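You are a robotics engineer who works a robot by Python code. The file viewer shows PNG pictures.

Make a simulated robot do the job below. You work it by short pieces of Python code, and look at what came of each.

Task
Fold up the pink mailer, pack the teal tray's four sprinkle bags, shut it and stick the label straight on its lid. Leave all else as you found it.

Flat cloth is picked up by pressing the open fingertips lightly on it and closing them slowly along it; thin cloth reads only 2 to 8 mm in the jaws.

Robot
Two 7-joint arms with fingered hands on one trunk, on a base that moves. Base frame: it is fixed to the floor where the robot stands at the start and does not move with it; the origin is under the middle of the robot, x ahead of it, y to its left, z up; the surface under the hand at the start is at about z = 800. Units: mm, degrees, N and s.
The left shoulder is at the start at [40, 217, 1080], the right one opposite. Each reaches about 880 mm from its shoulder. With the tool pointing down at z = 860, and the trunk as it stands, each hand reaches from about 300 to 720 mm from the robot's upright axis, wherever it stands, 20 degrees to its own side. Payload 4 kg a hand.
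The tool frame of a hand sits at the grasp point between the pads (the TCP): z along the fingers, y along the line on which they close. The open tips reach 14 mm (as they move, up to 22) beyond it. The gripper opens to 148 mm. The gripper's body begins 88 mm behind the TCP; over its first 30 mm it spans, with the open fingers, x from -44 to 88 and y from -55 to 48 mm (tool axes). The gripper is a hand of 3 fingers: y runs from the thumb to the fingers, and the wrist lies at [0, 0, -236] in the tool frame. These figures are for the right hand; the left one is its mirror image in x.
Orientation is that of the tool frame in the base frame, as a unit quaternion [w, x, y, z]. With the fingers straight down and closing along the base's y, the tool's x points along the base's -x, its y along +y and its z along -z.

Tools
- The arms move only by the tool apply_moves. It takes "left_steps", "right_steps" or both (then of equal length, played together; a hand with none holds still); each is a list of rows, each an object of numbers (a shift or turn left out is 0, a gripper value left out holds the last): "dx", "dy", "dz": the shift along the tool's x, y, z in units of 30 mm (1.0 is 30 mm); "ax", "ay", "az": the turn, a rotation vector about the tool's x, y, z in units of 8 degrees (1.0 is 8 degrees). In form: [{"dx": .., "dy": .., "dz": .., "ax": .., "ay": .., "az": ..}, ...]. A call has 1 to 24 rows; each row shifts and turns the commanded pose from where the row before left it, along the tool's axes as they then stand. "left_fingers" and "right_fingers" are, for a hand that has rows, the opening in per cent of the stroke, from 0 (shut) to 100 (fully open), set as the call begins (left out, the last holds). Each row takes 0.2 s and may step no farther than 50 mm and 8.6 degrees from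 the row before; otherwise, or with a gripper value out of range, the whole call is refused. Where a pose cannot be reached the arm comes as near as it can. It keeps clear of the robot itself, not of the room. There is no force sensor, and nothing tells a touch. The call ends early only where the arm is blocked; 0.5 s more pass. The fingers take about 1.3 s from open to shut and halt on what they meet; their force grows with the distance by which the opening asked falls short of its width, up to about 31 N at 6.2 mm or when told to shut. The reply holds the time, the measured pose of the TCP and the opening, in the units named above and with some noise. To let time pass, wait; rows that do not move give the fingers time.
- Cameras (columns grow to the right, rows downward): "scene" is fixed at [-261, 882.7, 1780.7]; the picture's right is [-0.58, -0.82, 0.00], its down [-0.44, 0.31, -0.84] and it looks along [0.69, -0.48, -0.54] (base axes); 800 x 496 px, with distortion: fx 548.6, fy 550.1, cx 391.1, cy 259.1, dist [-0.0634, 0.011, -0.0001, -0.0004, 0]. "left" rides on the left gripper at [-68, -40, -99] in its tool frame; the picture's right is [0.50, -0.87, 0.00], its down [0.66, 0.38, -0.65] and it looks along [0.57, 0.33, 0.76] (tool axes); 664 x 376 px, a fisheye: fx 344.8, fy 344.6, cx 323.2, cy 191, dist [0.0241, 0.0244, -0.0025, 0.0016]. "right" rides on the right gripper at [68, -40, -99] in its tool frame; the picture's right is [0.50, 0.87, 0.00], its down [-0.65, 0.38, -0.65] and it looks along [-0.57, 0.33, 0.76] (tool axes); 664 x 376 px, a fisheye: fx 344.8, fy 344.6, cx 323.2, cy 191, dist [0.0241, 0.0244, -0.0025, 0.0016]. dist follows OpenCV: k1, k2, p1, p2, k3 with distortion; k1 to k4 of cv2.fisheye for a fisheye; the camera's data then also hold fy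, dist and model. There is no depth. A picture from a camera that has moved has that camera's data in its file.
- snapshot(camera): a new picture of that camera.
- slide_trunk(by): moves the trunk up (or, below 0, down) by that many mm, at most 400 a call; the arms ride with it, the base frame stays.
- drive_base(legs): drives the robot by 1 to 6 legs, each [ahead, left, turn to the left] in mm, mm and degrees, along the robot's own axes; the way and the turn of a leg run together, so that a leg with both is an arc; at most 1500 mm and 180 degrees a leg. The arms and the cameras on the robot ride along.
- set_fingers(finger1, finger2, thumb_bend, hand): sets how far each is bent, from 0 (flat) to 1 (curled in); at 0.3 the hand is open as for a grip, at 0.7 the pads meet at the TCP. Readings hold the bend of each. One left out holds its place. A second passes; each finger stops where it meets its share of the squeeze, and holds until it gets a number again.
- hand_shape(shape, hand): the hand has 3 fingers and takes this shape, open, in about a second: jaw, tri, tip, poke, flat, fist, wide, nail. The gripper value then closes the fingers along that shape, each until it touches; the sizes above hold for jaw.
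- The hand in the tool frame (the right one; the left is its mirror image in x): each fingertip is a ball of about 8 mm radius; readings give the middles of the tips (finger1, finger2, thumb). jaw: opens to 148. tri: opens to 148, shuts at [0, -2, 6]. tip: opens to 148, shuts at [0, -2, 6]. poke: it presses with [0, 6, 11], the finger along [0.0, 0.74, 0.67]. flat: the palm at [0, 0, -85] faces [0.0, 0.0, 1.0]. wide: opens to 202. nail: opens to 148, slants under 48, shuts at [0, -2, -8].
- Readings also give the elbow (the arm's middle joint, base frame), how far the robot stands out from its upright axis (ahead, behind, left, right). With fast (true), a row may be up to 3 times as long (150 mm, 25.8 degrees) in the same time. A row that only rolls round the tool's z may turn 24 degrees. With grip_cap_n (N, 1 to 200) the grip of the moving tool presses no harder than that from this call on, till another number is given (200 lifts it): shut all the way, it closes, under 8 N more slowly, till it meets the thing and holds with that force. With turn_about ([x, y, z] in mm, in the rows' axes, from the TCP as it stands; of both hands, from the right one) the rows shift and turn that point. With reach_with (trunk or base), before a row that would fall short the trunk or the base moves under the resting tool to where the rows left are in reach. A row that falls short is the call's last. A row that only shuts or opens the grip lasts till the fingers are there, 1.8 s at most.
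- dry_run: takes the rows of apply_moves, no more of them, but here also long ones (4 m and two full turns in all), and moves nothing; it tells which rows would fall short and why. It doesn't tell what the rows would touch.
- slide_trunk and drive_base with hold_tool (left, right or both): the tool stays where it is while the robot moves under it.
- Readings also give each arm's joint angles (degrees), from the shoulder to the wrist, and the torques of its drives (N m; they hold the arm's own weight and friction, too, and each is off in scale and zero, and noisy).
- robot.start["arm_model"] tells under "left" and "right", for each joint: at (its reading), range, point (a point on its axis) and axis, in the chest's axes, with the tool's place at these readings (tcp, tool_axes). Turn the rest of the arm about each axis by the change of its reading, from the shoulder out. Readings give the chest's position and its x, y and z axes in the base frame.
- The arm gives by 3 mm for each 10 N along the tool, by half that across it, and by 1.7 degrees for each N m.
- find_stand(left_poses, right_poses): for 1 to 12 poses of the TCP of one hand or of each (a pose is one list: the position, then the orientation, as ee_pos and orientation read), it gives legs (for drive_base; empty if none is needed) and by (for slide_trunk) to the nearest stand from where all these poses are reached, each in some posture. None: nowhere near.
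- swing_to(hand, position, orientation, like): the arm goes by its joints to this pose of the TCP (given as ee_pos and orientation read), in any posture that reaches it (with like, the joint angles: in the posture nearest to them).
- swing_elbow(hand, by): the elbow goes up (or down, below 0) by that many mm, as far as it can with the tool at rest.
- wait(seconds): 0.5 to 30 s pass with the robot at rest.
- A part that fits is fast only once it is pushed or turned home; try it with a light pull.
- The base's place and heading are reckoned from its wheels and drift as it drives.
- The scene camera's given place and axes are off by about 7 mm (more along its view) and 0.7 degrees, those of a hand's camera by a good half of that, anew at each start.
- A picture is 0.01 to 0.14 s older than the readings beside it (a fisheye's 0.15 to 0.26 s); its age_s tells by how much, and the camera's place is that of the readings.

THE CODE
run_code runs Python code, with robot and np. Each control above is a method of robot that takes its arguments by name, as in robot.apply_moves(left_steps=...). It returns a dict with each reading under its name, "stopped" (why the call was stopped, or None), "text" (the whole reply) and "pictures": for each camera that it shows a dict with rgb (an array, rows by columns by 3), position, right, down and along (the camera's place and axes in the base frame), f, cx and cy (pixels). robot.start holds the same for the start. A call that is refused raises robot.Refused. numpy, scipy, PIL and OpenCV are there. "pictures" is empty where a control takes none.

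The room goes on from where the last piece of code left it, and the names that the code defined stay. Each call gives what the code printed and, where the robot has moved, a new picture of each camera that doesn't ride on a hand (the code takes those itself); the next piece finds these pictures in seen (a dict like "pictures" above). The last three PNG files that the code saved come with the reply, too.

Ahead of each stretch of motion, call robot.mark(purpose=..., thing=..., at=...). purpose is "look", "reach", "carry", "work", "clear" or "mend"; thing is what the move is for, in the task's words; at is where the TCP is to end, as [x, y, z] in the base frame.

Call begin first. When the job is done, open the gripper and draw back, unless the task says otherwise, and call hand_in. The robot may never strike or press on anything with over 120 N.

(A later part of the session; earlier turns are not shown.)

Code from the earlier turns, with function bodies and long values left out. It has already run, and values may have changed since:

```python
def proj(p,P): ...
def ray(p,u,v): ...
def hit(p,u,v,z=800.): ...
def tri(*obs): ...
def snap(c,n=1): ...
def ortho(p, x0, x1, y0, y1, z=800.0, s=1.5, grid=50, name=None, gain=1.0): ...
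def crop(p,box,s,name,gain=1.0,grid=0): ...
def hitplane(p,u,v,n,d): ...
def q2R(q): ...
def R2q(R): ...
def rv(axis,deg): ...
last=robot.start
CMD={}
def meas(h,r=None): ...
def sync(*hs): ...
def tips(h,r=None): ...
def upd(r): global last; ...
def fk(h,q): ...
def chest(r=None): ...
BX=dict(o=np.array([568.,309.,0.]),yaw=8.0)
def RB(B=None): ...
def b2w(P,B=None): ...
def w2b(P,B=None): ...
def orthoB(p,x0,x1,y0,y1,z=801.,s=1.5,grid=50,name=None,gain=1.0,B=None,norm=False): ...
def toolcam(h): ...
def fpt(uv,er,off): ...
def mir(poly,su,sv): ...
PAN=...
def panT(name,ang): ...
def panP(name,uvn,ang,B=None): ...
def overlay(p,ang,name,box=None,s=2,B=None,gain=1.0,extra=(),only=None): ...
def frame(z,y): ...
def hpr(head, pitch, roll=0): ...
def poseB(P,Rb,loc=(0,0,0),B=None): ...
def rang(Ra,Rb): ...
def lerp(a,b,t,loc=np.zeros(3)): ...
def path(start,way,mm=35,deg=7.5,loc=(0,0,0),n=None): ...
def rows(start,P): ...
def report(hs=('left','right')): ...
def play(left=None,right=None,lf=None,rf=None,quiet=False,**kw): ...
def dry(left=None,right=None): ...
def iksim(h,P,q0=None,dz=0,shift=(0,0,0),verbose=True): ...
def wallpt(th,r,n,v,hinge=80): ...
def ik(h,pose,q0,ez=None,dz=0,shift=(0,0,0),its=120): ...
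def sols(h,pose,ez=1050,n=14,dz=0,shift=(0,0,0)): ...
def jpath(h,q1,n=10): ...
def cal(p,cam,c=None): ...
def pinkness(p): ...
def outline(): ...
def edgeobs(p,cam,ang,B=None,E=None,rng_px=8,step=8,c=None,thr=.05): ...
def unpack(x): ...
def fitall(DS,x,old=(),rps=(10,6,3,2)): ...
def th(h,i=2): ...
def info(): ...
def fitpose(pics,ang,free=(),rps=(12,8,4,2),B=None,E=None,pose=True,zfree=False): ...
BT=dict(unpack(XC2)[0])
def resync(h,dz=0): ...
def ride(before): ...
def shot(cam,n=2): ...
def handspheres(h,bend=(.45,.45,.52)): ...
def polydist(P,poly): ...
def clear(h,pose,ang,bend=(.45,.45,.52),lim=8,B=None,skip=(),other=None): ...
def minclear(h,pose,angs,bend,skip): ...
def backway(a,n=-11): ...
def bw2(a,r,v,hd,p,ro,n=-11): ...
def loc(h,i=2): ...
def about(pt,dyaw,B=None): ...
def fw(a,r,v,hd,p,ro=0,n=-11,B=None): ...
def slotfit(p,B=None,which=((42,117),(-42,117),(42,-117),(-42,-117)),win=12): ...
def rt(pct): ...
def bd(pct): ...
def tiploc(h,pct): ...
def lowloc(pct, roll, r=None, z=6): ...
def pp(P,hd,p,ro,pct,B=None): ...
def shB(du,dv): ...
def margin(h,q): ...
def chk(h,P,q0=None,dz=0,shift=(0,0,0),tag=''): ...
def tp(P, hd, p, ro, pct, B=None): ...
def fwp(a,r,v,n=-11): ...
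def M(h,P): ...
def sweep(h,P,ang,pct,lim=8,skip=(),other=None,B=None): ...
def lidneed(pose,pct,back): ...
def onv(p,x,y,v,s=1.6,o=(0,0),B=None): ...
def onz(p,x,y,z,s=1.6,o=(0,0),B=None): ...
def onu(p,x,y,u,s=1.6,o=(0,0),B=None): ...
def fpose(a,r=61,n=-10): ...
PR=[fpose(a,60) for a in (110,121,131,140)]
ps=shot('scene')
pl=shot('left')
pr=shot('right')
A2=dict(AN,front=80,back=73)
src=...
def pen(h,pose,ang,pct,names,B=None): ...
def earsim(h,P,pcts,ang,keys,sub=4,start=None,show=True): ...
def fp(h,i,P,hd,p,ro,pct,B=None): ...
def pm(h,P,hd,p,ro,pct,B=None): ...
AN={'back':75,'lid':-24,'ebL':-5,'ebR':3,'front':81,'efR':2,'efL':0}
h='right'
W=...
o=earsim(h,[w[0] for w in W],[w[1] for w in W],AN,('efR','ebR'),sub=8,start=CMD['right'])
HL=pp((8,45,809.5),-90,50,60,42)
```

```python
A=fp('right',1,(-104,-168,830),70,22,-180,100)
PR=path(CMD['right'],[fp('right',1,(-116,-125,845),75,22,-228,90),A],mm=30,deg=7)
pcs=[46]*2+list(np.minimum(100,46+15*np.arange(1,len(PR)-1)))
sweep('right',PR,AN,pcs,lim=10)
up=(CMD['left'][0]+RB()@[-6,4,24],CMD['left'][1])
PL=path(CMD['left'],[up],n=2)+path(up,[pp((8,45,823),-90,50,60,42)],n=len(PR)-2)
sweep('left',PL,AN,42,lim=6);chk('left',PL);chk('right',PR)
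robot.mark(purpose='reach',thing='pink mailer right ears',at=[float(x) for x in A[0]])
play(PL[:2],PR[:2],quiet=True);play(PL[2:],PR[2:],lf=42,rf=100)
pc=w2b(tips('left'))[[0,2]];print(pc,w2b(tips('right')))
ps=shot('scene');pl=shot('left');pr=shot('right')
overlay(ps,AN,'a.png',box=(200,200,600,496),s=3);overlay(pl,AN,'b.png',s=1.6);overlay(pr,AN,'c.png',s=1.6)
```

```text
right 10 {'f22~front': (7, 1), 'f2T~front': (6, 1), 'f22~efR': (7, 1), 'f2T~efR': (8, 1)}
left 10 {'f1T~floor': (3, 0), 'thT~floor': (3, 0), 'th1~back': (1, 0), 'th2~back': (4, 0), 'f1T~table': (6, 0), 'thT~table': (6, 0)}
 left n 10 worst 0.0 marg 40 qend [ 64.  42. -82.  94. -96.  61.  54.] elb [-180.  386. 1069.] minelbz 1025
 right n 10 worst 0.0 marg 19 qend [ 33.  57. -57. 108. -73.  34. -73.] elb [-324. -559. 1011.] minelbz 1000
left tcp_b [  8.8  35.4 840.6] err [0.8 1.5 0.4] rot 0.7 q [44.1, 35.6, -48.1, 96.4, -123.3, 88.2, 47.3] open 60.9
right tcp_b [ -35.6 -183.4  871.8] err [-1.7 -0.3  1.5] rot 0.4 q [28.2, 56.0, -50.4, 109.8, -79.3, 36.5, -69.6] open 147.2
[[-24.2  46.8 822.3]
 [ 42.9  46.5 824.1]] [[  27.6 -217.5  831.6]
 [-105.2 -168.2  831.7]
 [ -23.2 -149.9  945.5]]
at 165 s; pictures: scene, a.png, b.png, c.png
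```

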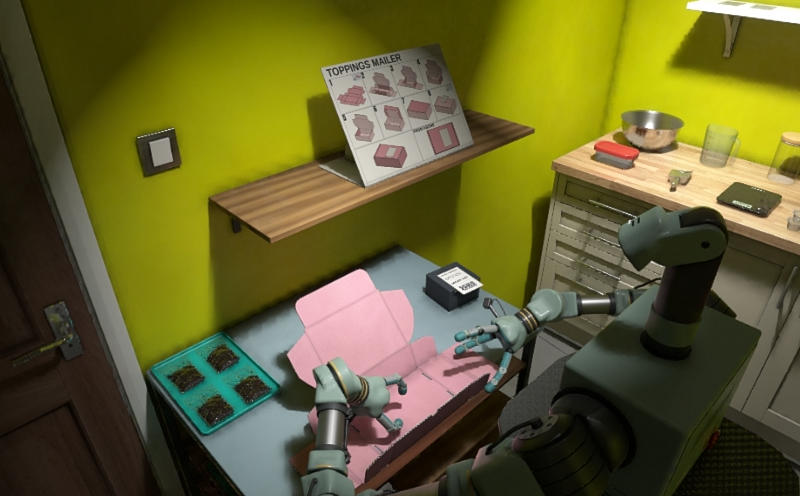

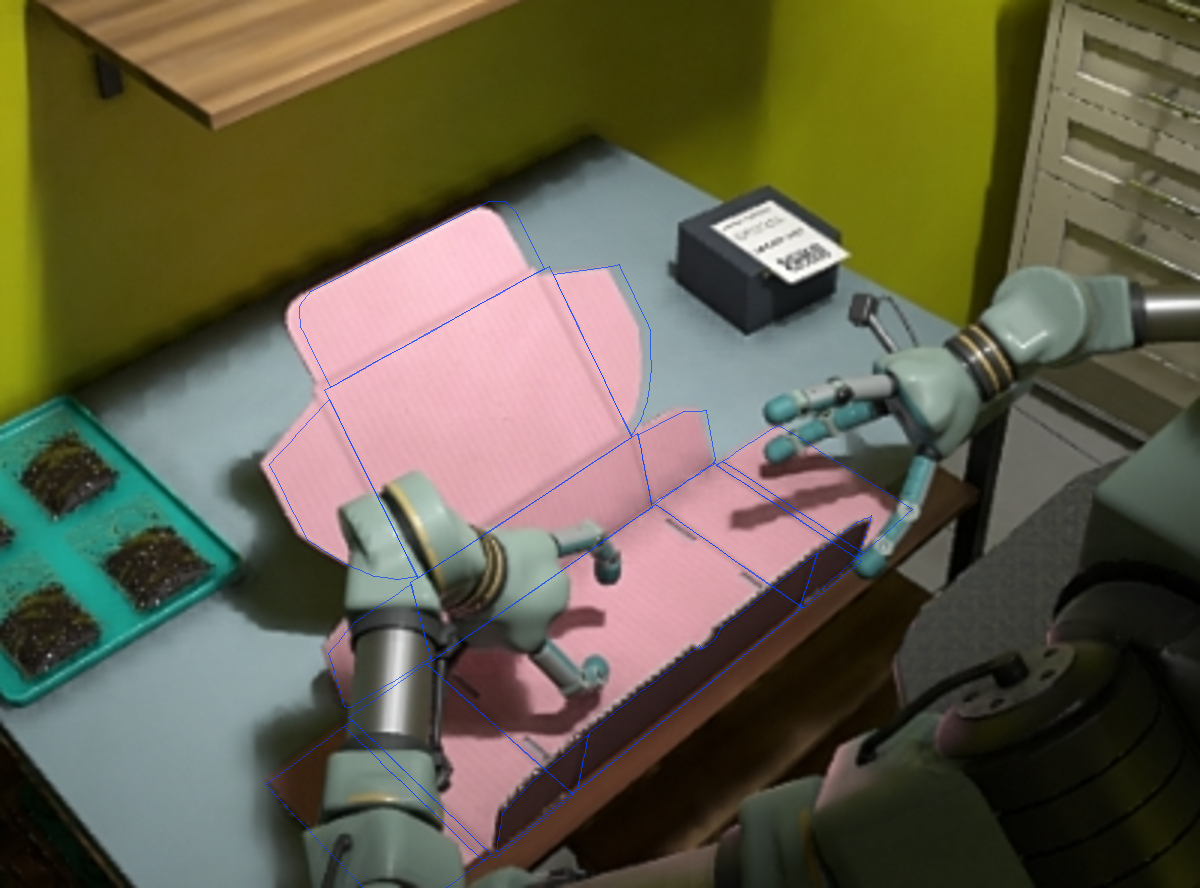

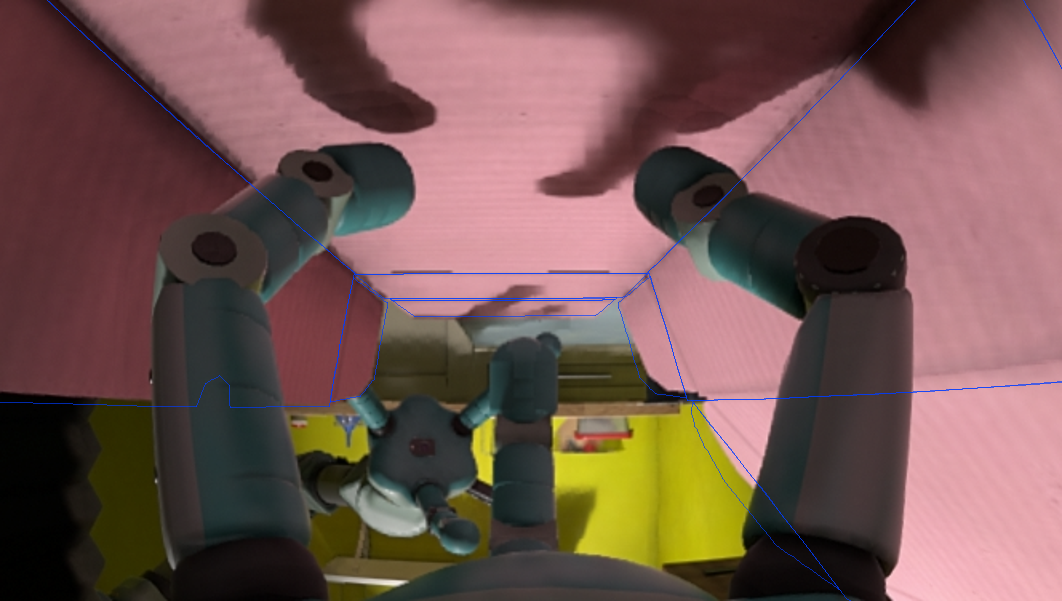

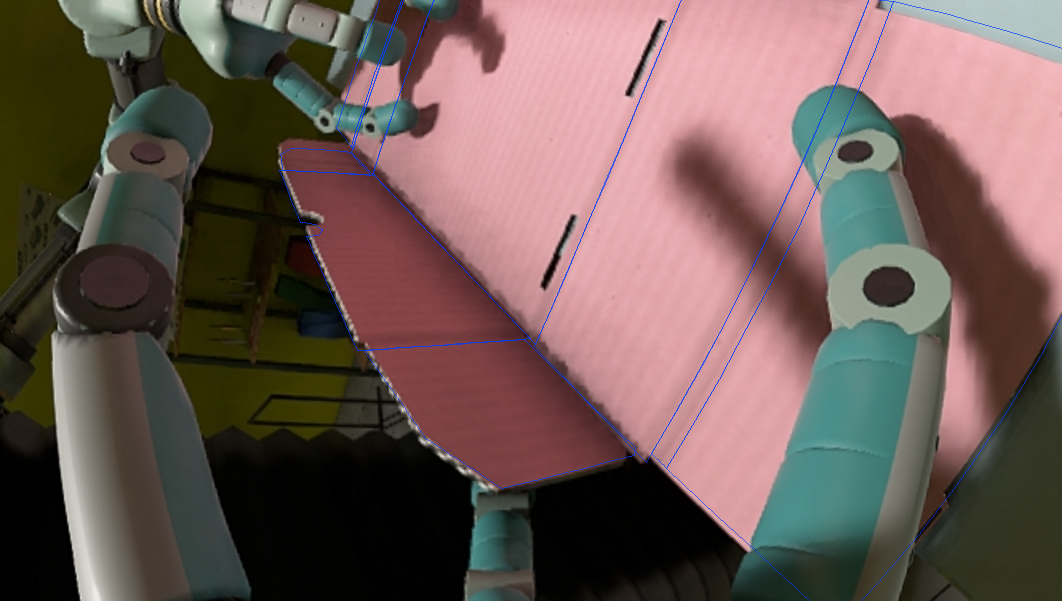

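```python
AN.update(back=72,lid=-24)
h='right'
W=[(fp(h,1,(-64,-168,831),68,22,-180,100),100),(fp(h,1,(-28,-157,832),67,22,-180,100),100),(fp(h,1,(-29,-155,832),84,22,-180,100),100),(pm(h,(14,-165,832),90,22,-180,100),100)]
PR=[CMD['right']]*2+path(CMD['right'],[w[0] for w in W],mm=22,deg=7)
o=earsim(h,PR,[100]*len(PR),AN,('efR','ebR'),sub=4,show=False);print(o[-1])
PL=path(CMD['left'],[(CMD['left'][0]-[0,0,823.2-804],CMD['left'][1])],n=2)
robot.mark(purpose='work',thing='pink mailer right ears',at=[float(x) for x in pm(h,(3,-82,832),90,22,-180,52)[0]])
play(PL,PR)
ps=shot('scene');pl=shot('left');pr=shot('right');A2=o[-1]
overlay(ps,A2,'a.png',box=(200,200,600,496),s=3);overlay(pl,A2,'b.png',s=1.6);overlay(pr,A2,'c.png',s=1.6)
```

```text
{'back': 72, 'lid': -24, 'ebL': -5, 'ebR': 22, 'front': 81, 'efR': 42, 'efL': 0}
left tcp_b [  9.9  35.4 829.3] err [1.9 1.5 8.3] rot 1.4 q [43.1, 35.1, -48.3, 95.4, -123.7, 86.7, 46.6] open 60.1
right tcp_b [  14.1 -157.6  873. ] err [ 0.1 -2.4  0.7] rot 0.4 q [44.8, 42.1, -55.9, 82.6, -74.5, 70.3, -100.8] open 147.6
at 168 s; pictures: scene, a.png, b.png, c.png
```

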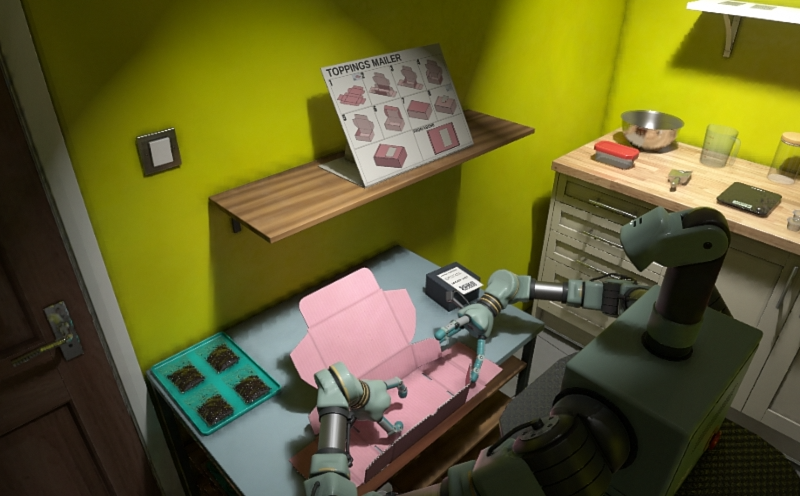

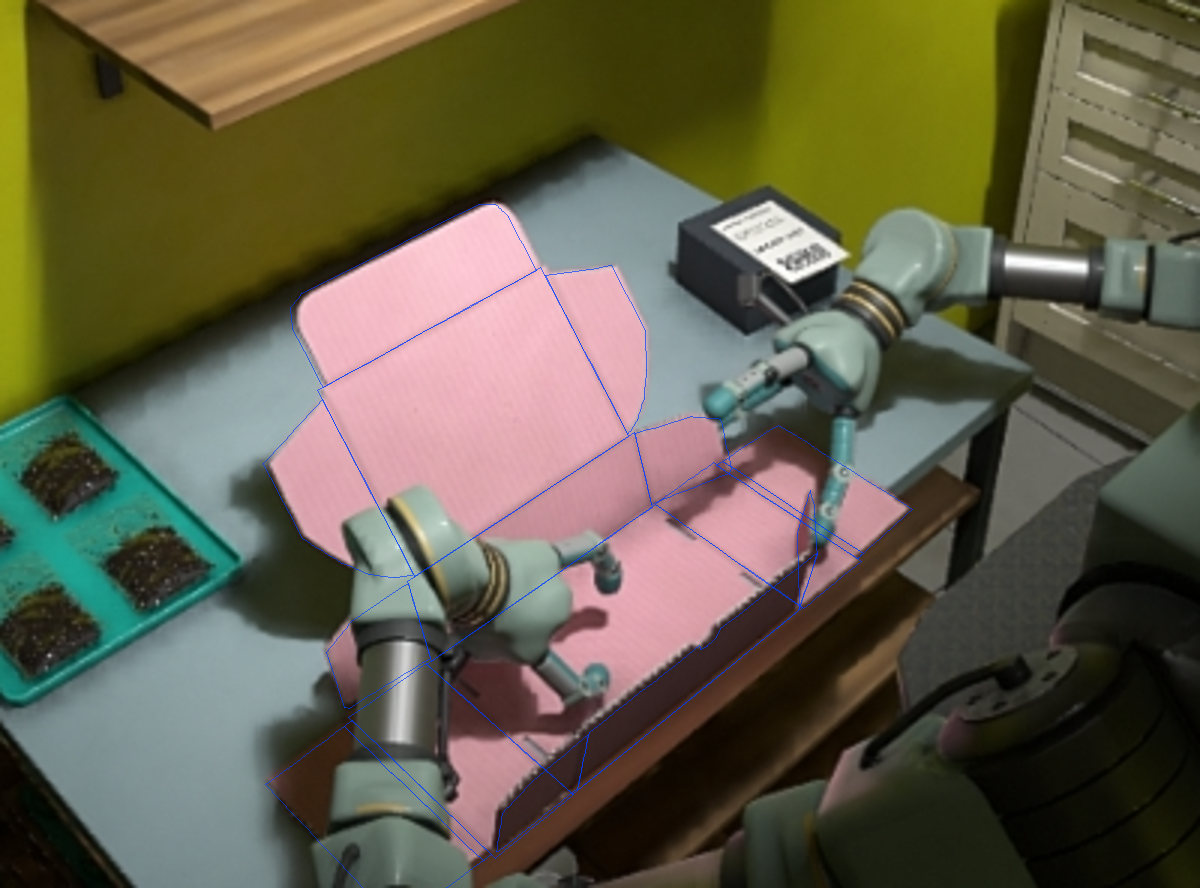

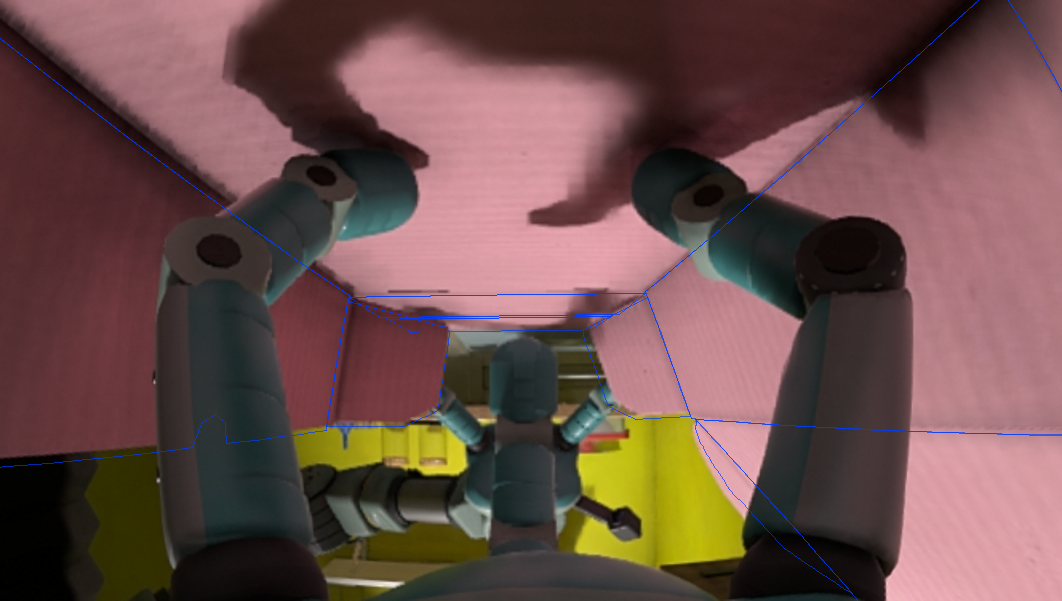

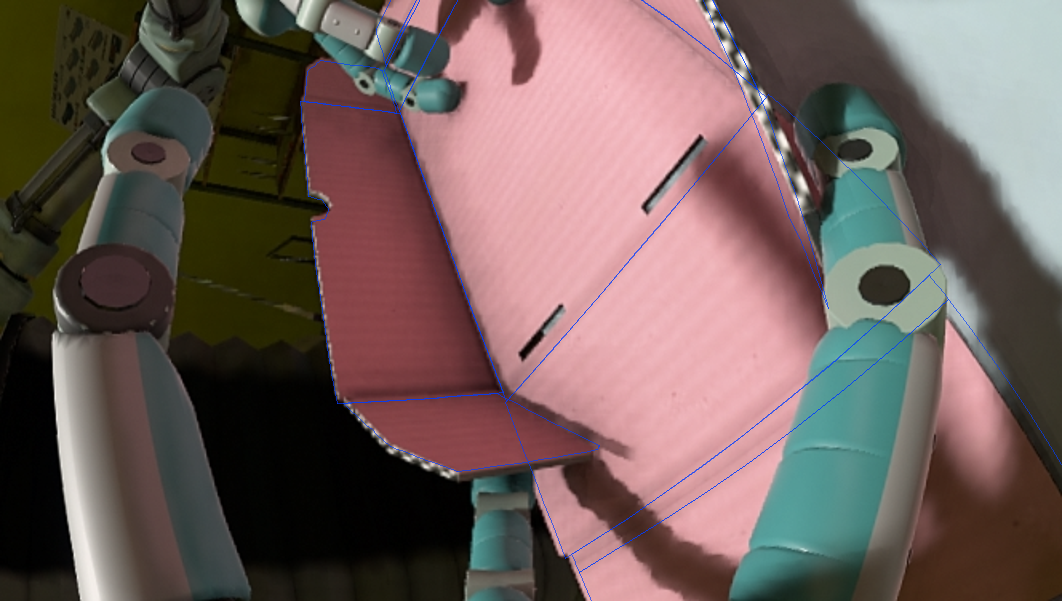

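```python
W=[pm(h,(5,-158,832),90,22,-180,52),pm(h,(4,-140,832),90,22,-180,52),pm(h,(4,-96,832),90,22,-180,52)]
PR=path(CMD['right'],W[:1],n=3)+path(W[0],W[1:],mm=13)
play(None,PR,rf=52);print(w2b(tips('right')),last['right_joint torques'])
ps=shot('scene');pl=shot('left');pr=shot('right');A2=dict(AN,efR=129,ebR=127)
overlay(ps,A2,'a.png',box=(200,200,600,496),s=3);overlay(pl,A2,'b.png',s=1.6);overlay(pr,A2,'c.png',s=1.6)
```

```text
right tcp_b [   6.6 -102.1  856.8] err [ 2.6 -9.3  1. ] rot 1.8 q [43.7, 37.7, -58.2, 87.1, -79.3, 61.1, -90.8] open 139.8
[[  78.  -115.8  813.8]
 [ -57.9 -108.   817.8]
 [   7.5  -70.6  913.3]] [17.5, 1.09, 4.82, 3.73, 1.38, 0.61, -0.01]
at 172 s; pictures: scene, a.png, b.png, c.png
```

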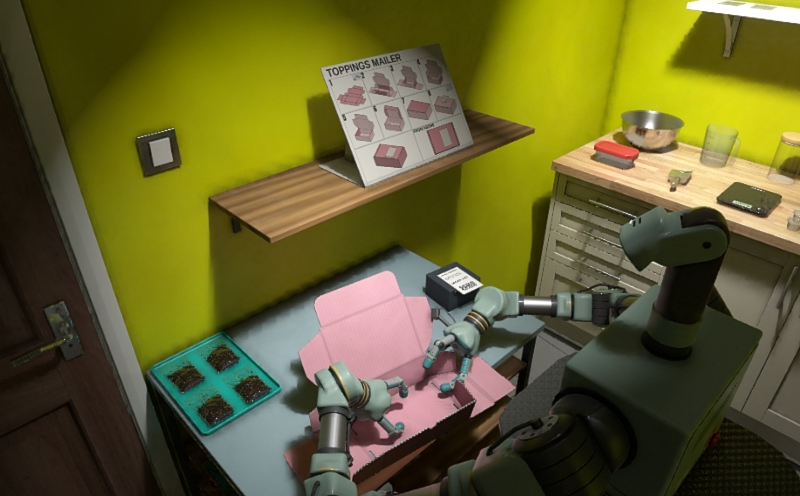

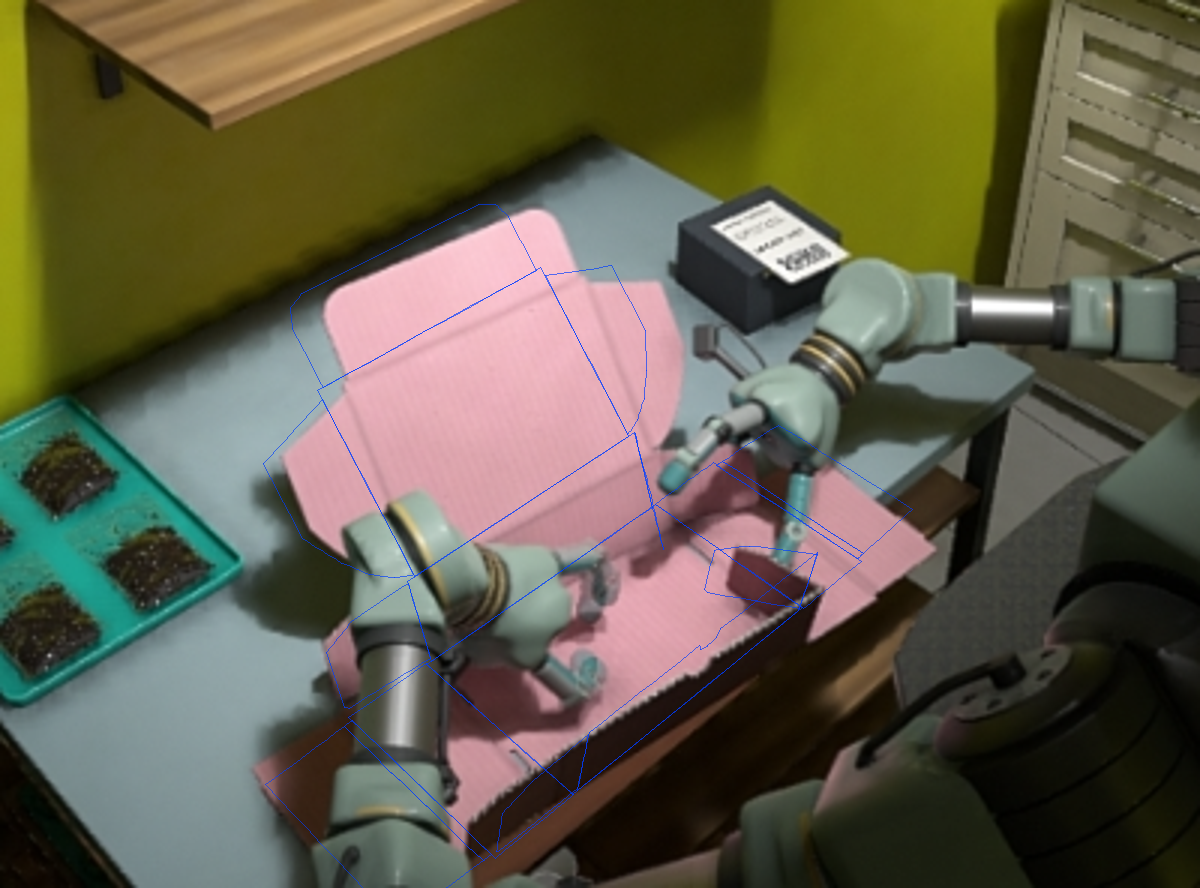

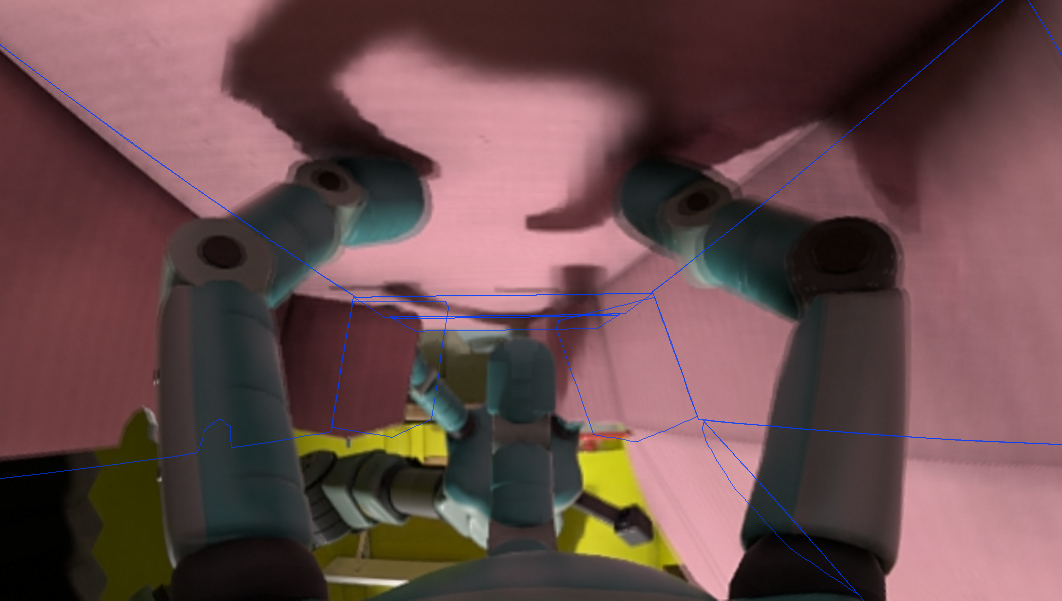

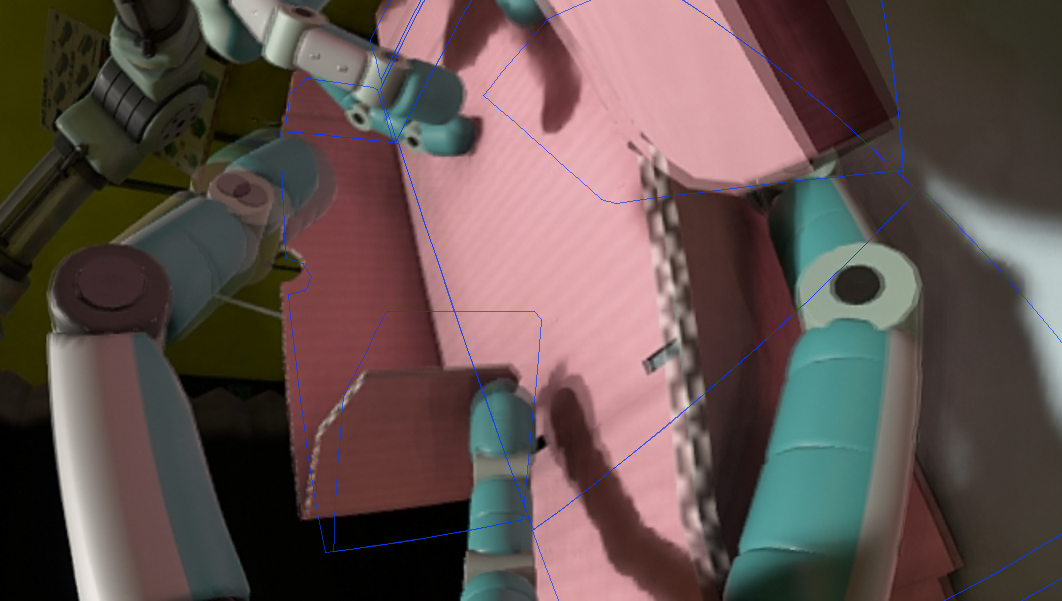

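```python
upd(robot.wait(seconds=0.5));report();print(last['right_bend'],last['right_fingertips'],w2b(tips('right')));print(last['left_bend'],w2b(tips('left')));info()
ps=shot('scene');pl=shot('left');pr=shot('right')
crop(ps,(240,230,580,496),3.6,'a.png');crop(pl,(0,0,664,376),1.6,'b.png');crop(pr,(0,0,664,376),1.6,'c.png')
```

```text
left tcp_b [  6.9  34.5 830.9] err [-1.1  0.6  9.9] rot 0.9 q [43.4, 35.0, -48.5, 95.1, -123.3, 87.2, 46.2] open 65.4
right tcp_b [  4.3 -94.1 856.3] err [ 0.3 -1.3  0.5] rot 0.6 q [43.5, 36.9, -58.0, 86.2, -78.5, 61.9, -92.4] open 77.8
[0.48, 0.49, 0.49] [[42.9, 25.2, 6.4], [-40.0, 22.9, 6.2], [0.1, -46.0, 5.3]] [[ 47.3 -98.1 830.7]
 [-35.6 -96.7 832.6]
 [  4.5 -71.8 896.9]]
[0.52, 0.53, 0.52] [[-29.7  45.4 813.3]
 [  6.5   0.7 850.6]
 [ 42.6  45.4 814.1]]
left thumb [ 42.6  45.4 814.1] loc [0.9, -40.4, 6.4] tq [6.71, 5.63, 0.68, -1.4, -2.15, -0.4, 0.08] el [-213.  352.  976.]
right thumb [  4.5 -71.8 896.9] loc [0.1, -46.0, 5.3] tq [17.13, 2.67, 5.07, 3.92, 1.56, 0.78, 0.13] el [-234. -466.  978.]
at 173 s; pictures: scene, a.png, b.png, c.png
```

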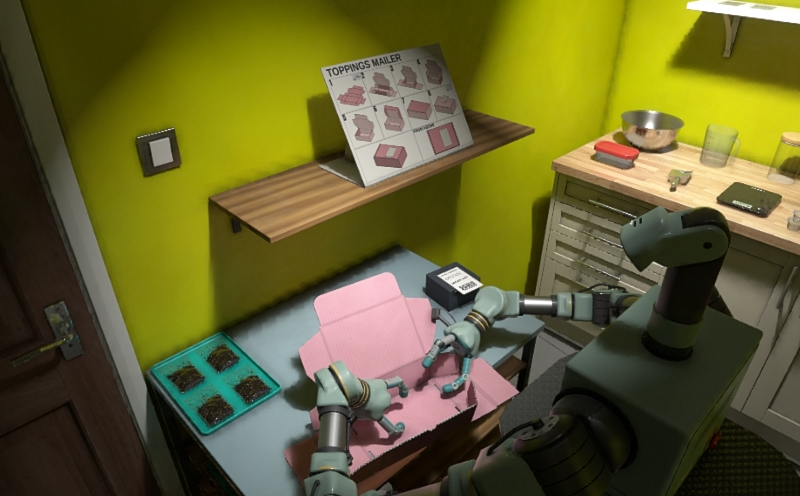

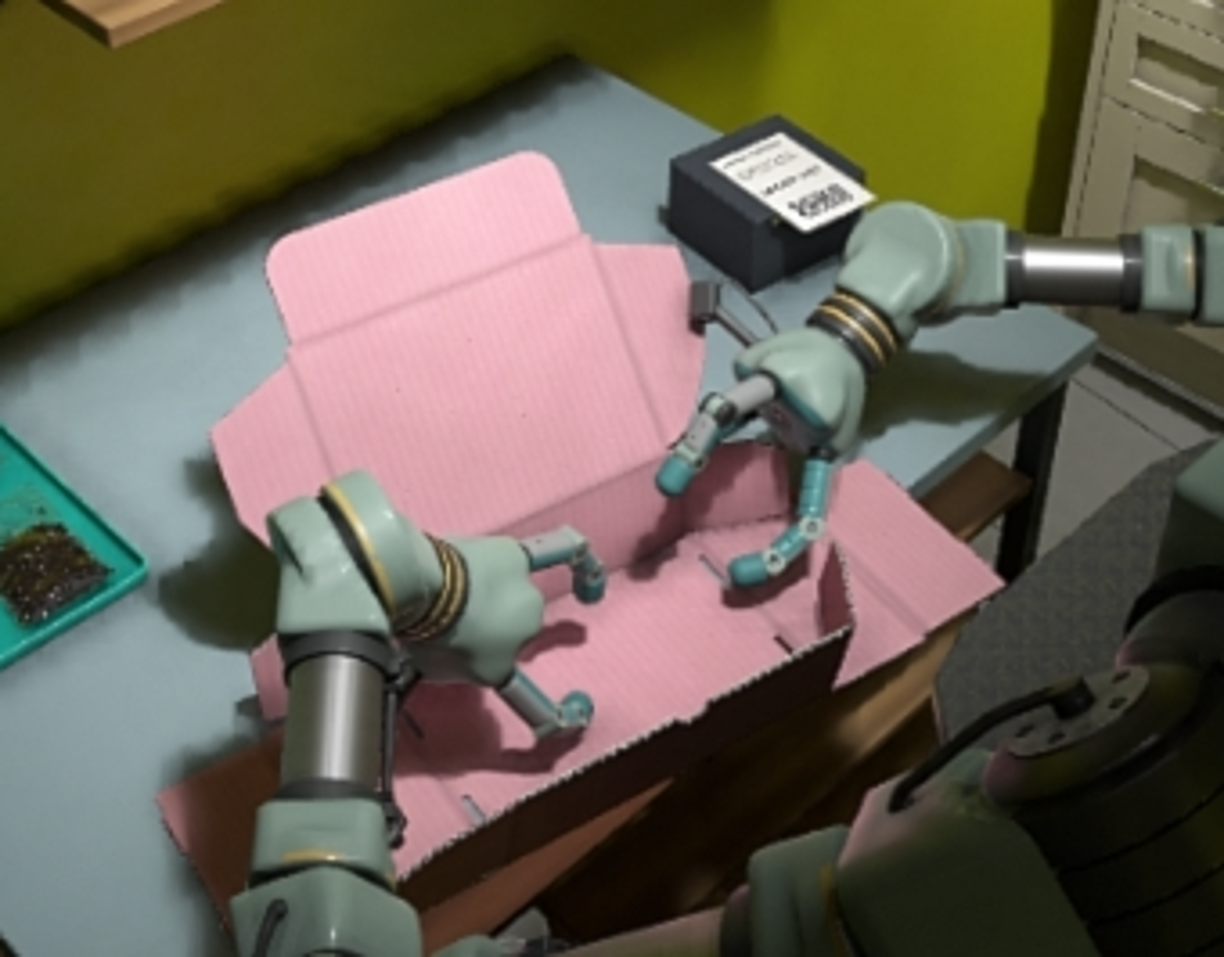

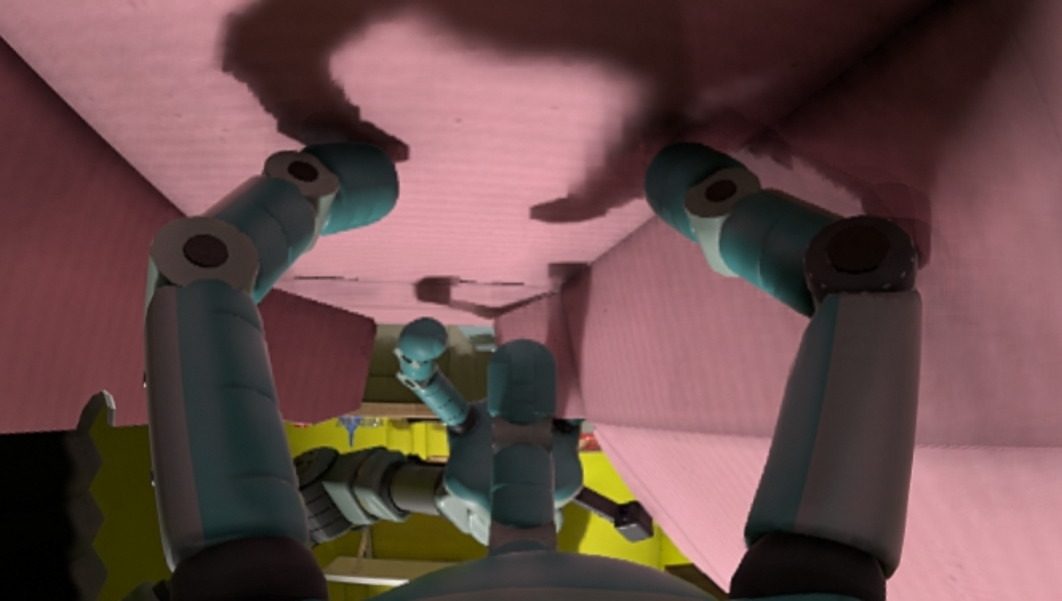

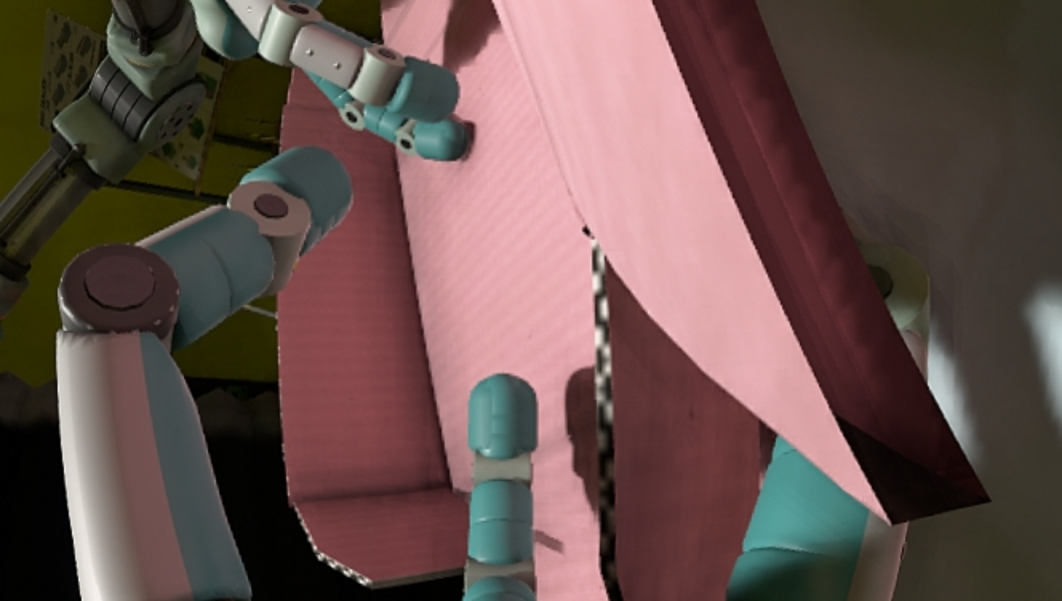

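```python
print(onz(ps,1003,583,801,3.6,(240,230)),onz(ps,858,460,801,3.6,(240,230)),onz(ps,157,795,801,3.6,(240,230)),onz(ps,475,812,801,3.6,(240,230)))
B2=about((6,45),-15)
A2=dict(AN,back=74,efR=66,ebR=30)
E2=[e for e in outline() if e[0] in('iR','iL')]
B2,_=fitpose([ps],A2,E=E2,B=B2,rps=(10,6,3,2))
print(w2b(B2['o']),B2['yaw']-BX['yaw'])
overlay(ps,A2,'a.png',box=(240,230,580,496),s=3.6,B=B2);overlay(pl,A2,'b.png',s=1.6,B=B2);overlay(pr,A2,'c.png',s=1.6,B=B2)
```

```text
[-144.2 -239.1  801. ] [  -0.8 -263.   801. ] [104.3 267.9 801. ] [-35.4 137.9 801. ]
fit [46] med 0.25 {'o': array([414.2, 353.5,   0. ]), 'yaw': np.float64(-3.2490005666435464), 'z': np.float64(800.8001782373668)} {'back': 74.0, 'lid': -24.0, 'ebL': -5.0, 'ebR': 30.0, 'front': 81.0, 'efR': 66.0, 'efL': 0.0}
[-22.7  15.3   0. ] -11.76246515475824
at 173 s; pictures: a.png, b.png, c.png
```

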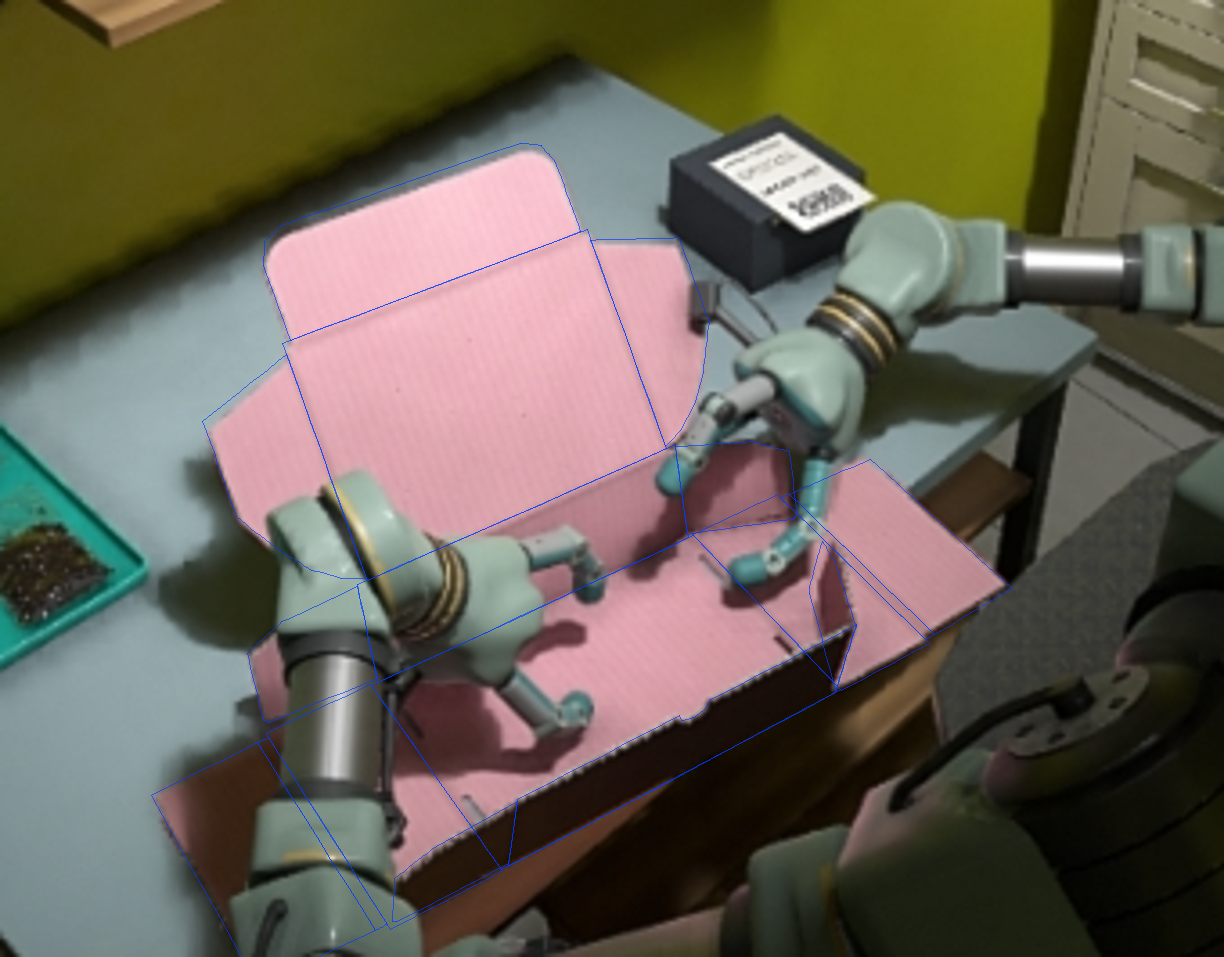

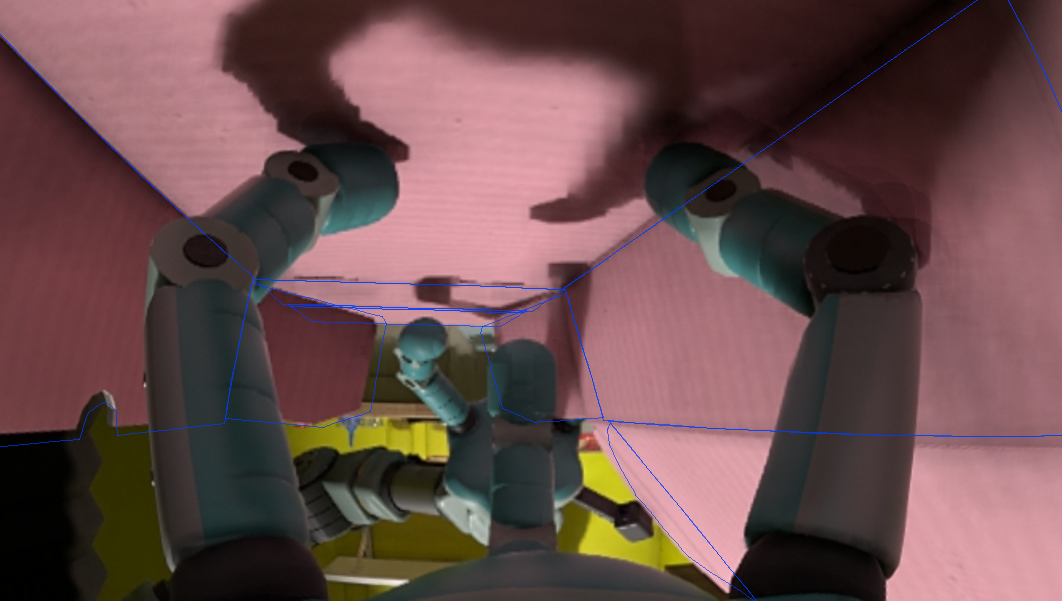

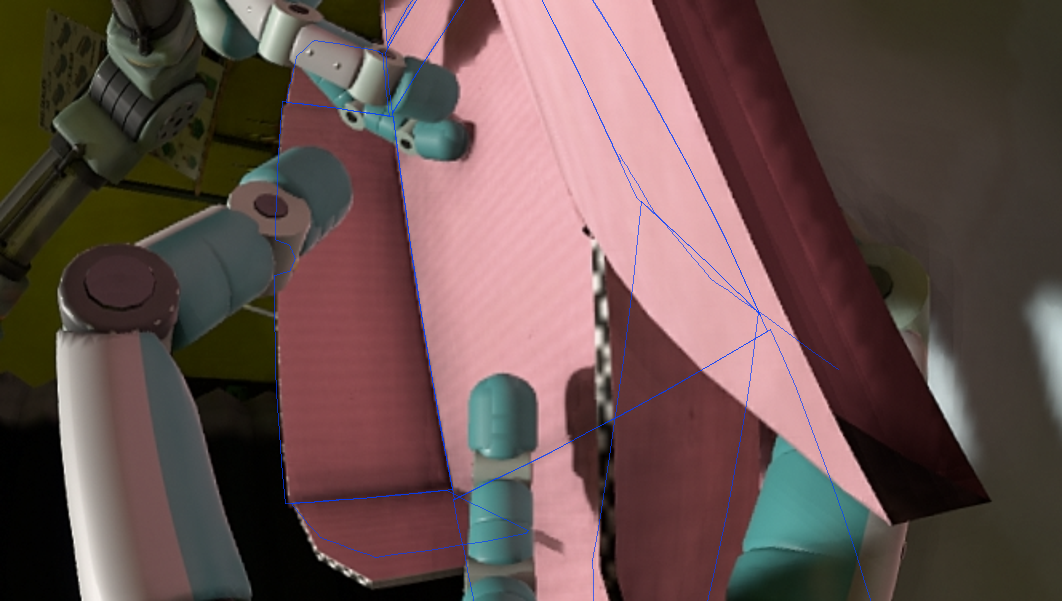

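```python
BX.update(B2);BX['o']=b2w([-1.5,0,0])
def edgeu(v):
    a=w2b(b2w([-165.5,0,0],BT));b=w2b(b2w([-165.5,100,0],BT));return a[0]+(b[0]-a[0])*(v-a[1])/(b[1]-a[1])
print('edge',[(v,round(edgeu(v))) for v in(-276,-200,-124,0,45,124,260)])
print(w2b(tips('right')),w2b(tips('left')),w2b(pr['position']))
AN.update(back=73,lid=-24,efR=57,ebR=15)
print(clear('left',meas('left'),dict(AN,back=88),bd(42),lim=8))
h='right'
W=[fp(h,0,(92,-135,831),94,22,-180,53),fp(h,0,(100,-175,831),88,22,-180,53)]
PR=path(CMD['right'],W,mm=20,deg=5)
for p_ in PR:print(clear(h,p_,dict(AN,back=78),bd(53),lim=5))
W2=[fp(h,0,(72,-182,831),88,22,-180,53),pm(h,(8,-172,831),90,22,-180,53),pm(h,(4,-145,831),90,22,-180,53),pm(h,(4,-82,831),90,22,-180,53)]
PR2=path(PR[-1],W2,mm=15);o=earsim(h,PR2,[53]*len(PR2),AN,('efR','ebR'),start=PR[-1])
```

```text
edge [(-276, 39), (-200, 23), (-124, 7), (0, -19), (45, -29), (124, -45), (260, -74)]
[[  93.1  -96.8  830.7]
 [  11.7 -112.3  832.6]
 [  45.8  -79.8  896.9]] [[-11.5  28.  813.3]
 [ 33.1  -8.4 850.6]
 [ 59.3  42.8 814.1]] [ 134.4 -164.   926.9]
{'f12~floor': 6, 'f1T~floor': 4, 'th2~floor': 7, 'thT~floor': 5, 'th1~back': 4, 'th2~back': 8, 'f1T~table': 6, 'thT~table': 7}
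{'f12~back': -3, 'f1T~back': -4, 'f12~ebR': -3, 'f1T~ebR': -3, 'cam~wR': -6}
{'f12~ebR': 3, 'f1T~ebR': 1}
{}
{}
53 [   4. -176.  831.] [  86. -178.  831.] {'efR': 57, 'ebR': 15} {}
53 [ -10. -179.  831.] [  72. -182.  831.] {'efR': 57, 'ebR': 23} {}
53 [ -23. -175.  831.] [  59. -176.  831.] {'efR': 57, 'ebR': 36} {}
53 [ -33. -168.  831.] [  48. -168.  831.] {'efR': 57, 'ebR': 48} {}
53 [ -36. -154.  831.] [  46. -154.  831.] {'efR': 64, 'ebR': 61} {}
53 [ -37. -140.  831.] [  45. -140.  831.] {'efR': 78, 'ebR': 77} {}
53 [ -37. -125.  831.] [  45. -125.  831.] {'efR': 95, 'ebR': 96} {}
53 [ -37. -111.  831.] [  45. -111.  831.] {'efR': 112, 'ebR': 115} {}
53 [-37. -96. 831.] [ 45. -96. 831.] {'efR': 127, 'ebR': 130} {}
53 [-37. -82. 831.] [ 45. -82. 831.] {'efR': 138, 'ebR': 141} {}
at 173 s; pictures: none, as the robot has not moved
```

```python
robot.mark(purpose='mend',thing='pink mailer right ears',at=[float(x) for x in pm(h,(4,-100,831),90,22,-180,53)[0]])
W=[fp(h,0,(93,-135,831),94,22,-180,53),fp(h,0,(92,-172,831),89,22,-180,53),fp(h,0,(72,-184,831),88,22,-180,53),pm(h,(9,-176,831),90,22,-180,53),pm(h,(4,-150,831),90,22,-180,53)]
PR=path(CMD['right'],W,mm=18,deg=5)
play(None,PR);print(w2b(tips('right')),last['right_joint torques'])
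ps=shot('scene');pl=shot('left');pr=shot('right');A2=dict(AN,efR=68,ebR=66)
overlay(ps,A2,'a.png',box=(240,230,580,496),s=3.6);overlay(pl,A2,'b.png',s=1.6);overlay(pr,A2,'c.png',s=1.6)
```

```text
right tcp_b [   3.3 -147.3  856.2] err [-0.7 -0.6  1.1] rot 0.3 q [31.5, 48.9, -54.7, 107.1, -83.1, 42.1, -72.9] open 76.7
[[  42.7 -151.4  831.9]
 [ -36.7 -150.1  832.6]
 [   3.4 -125.   896.8]] [13.7, 5.13, 5.08, 2.78, 0.59, -0.07, 0.08]
at 176 s; pictures: scene, a.png, b.png, c.png
```

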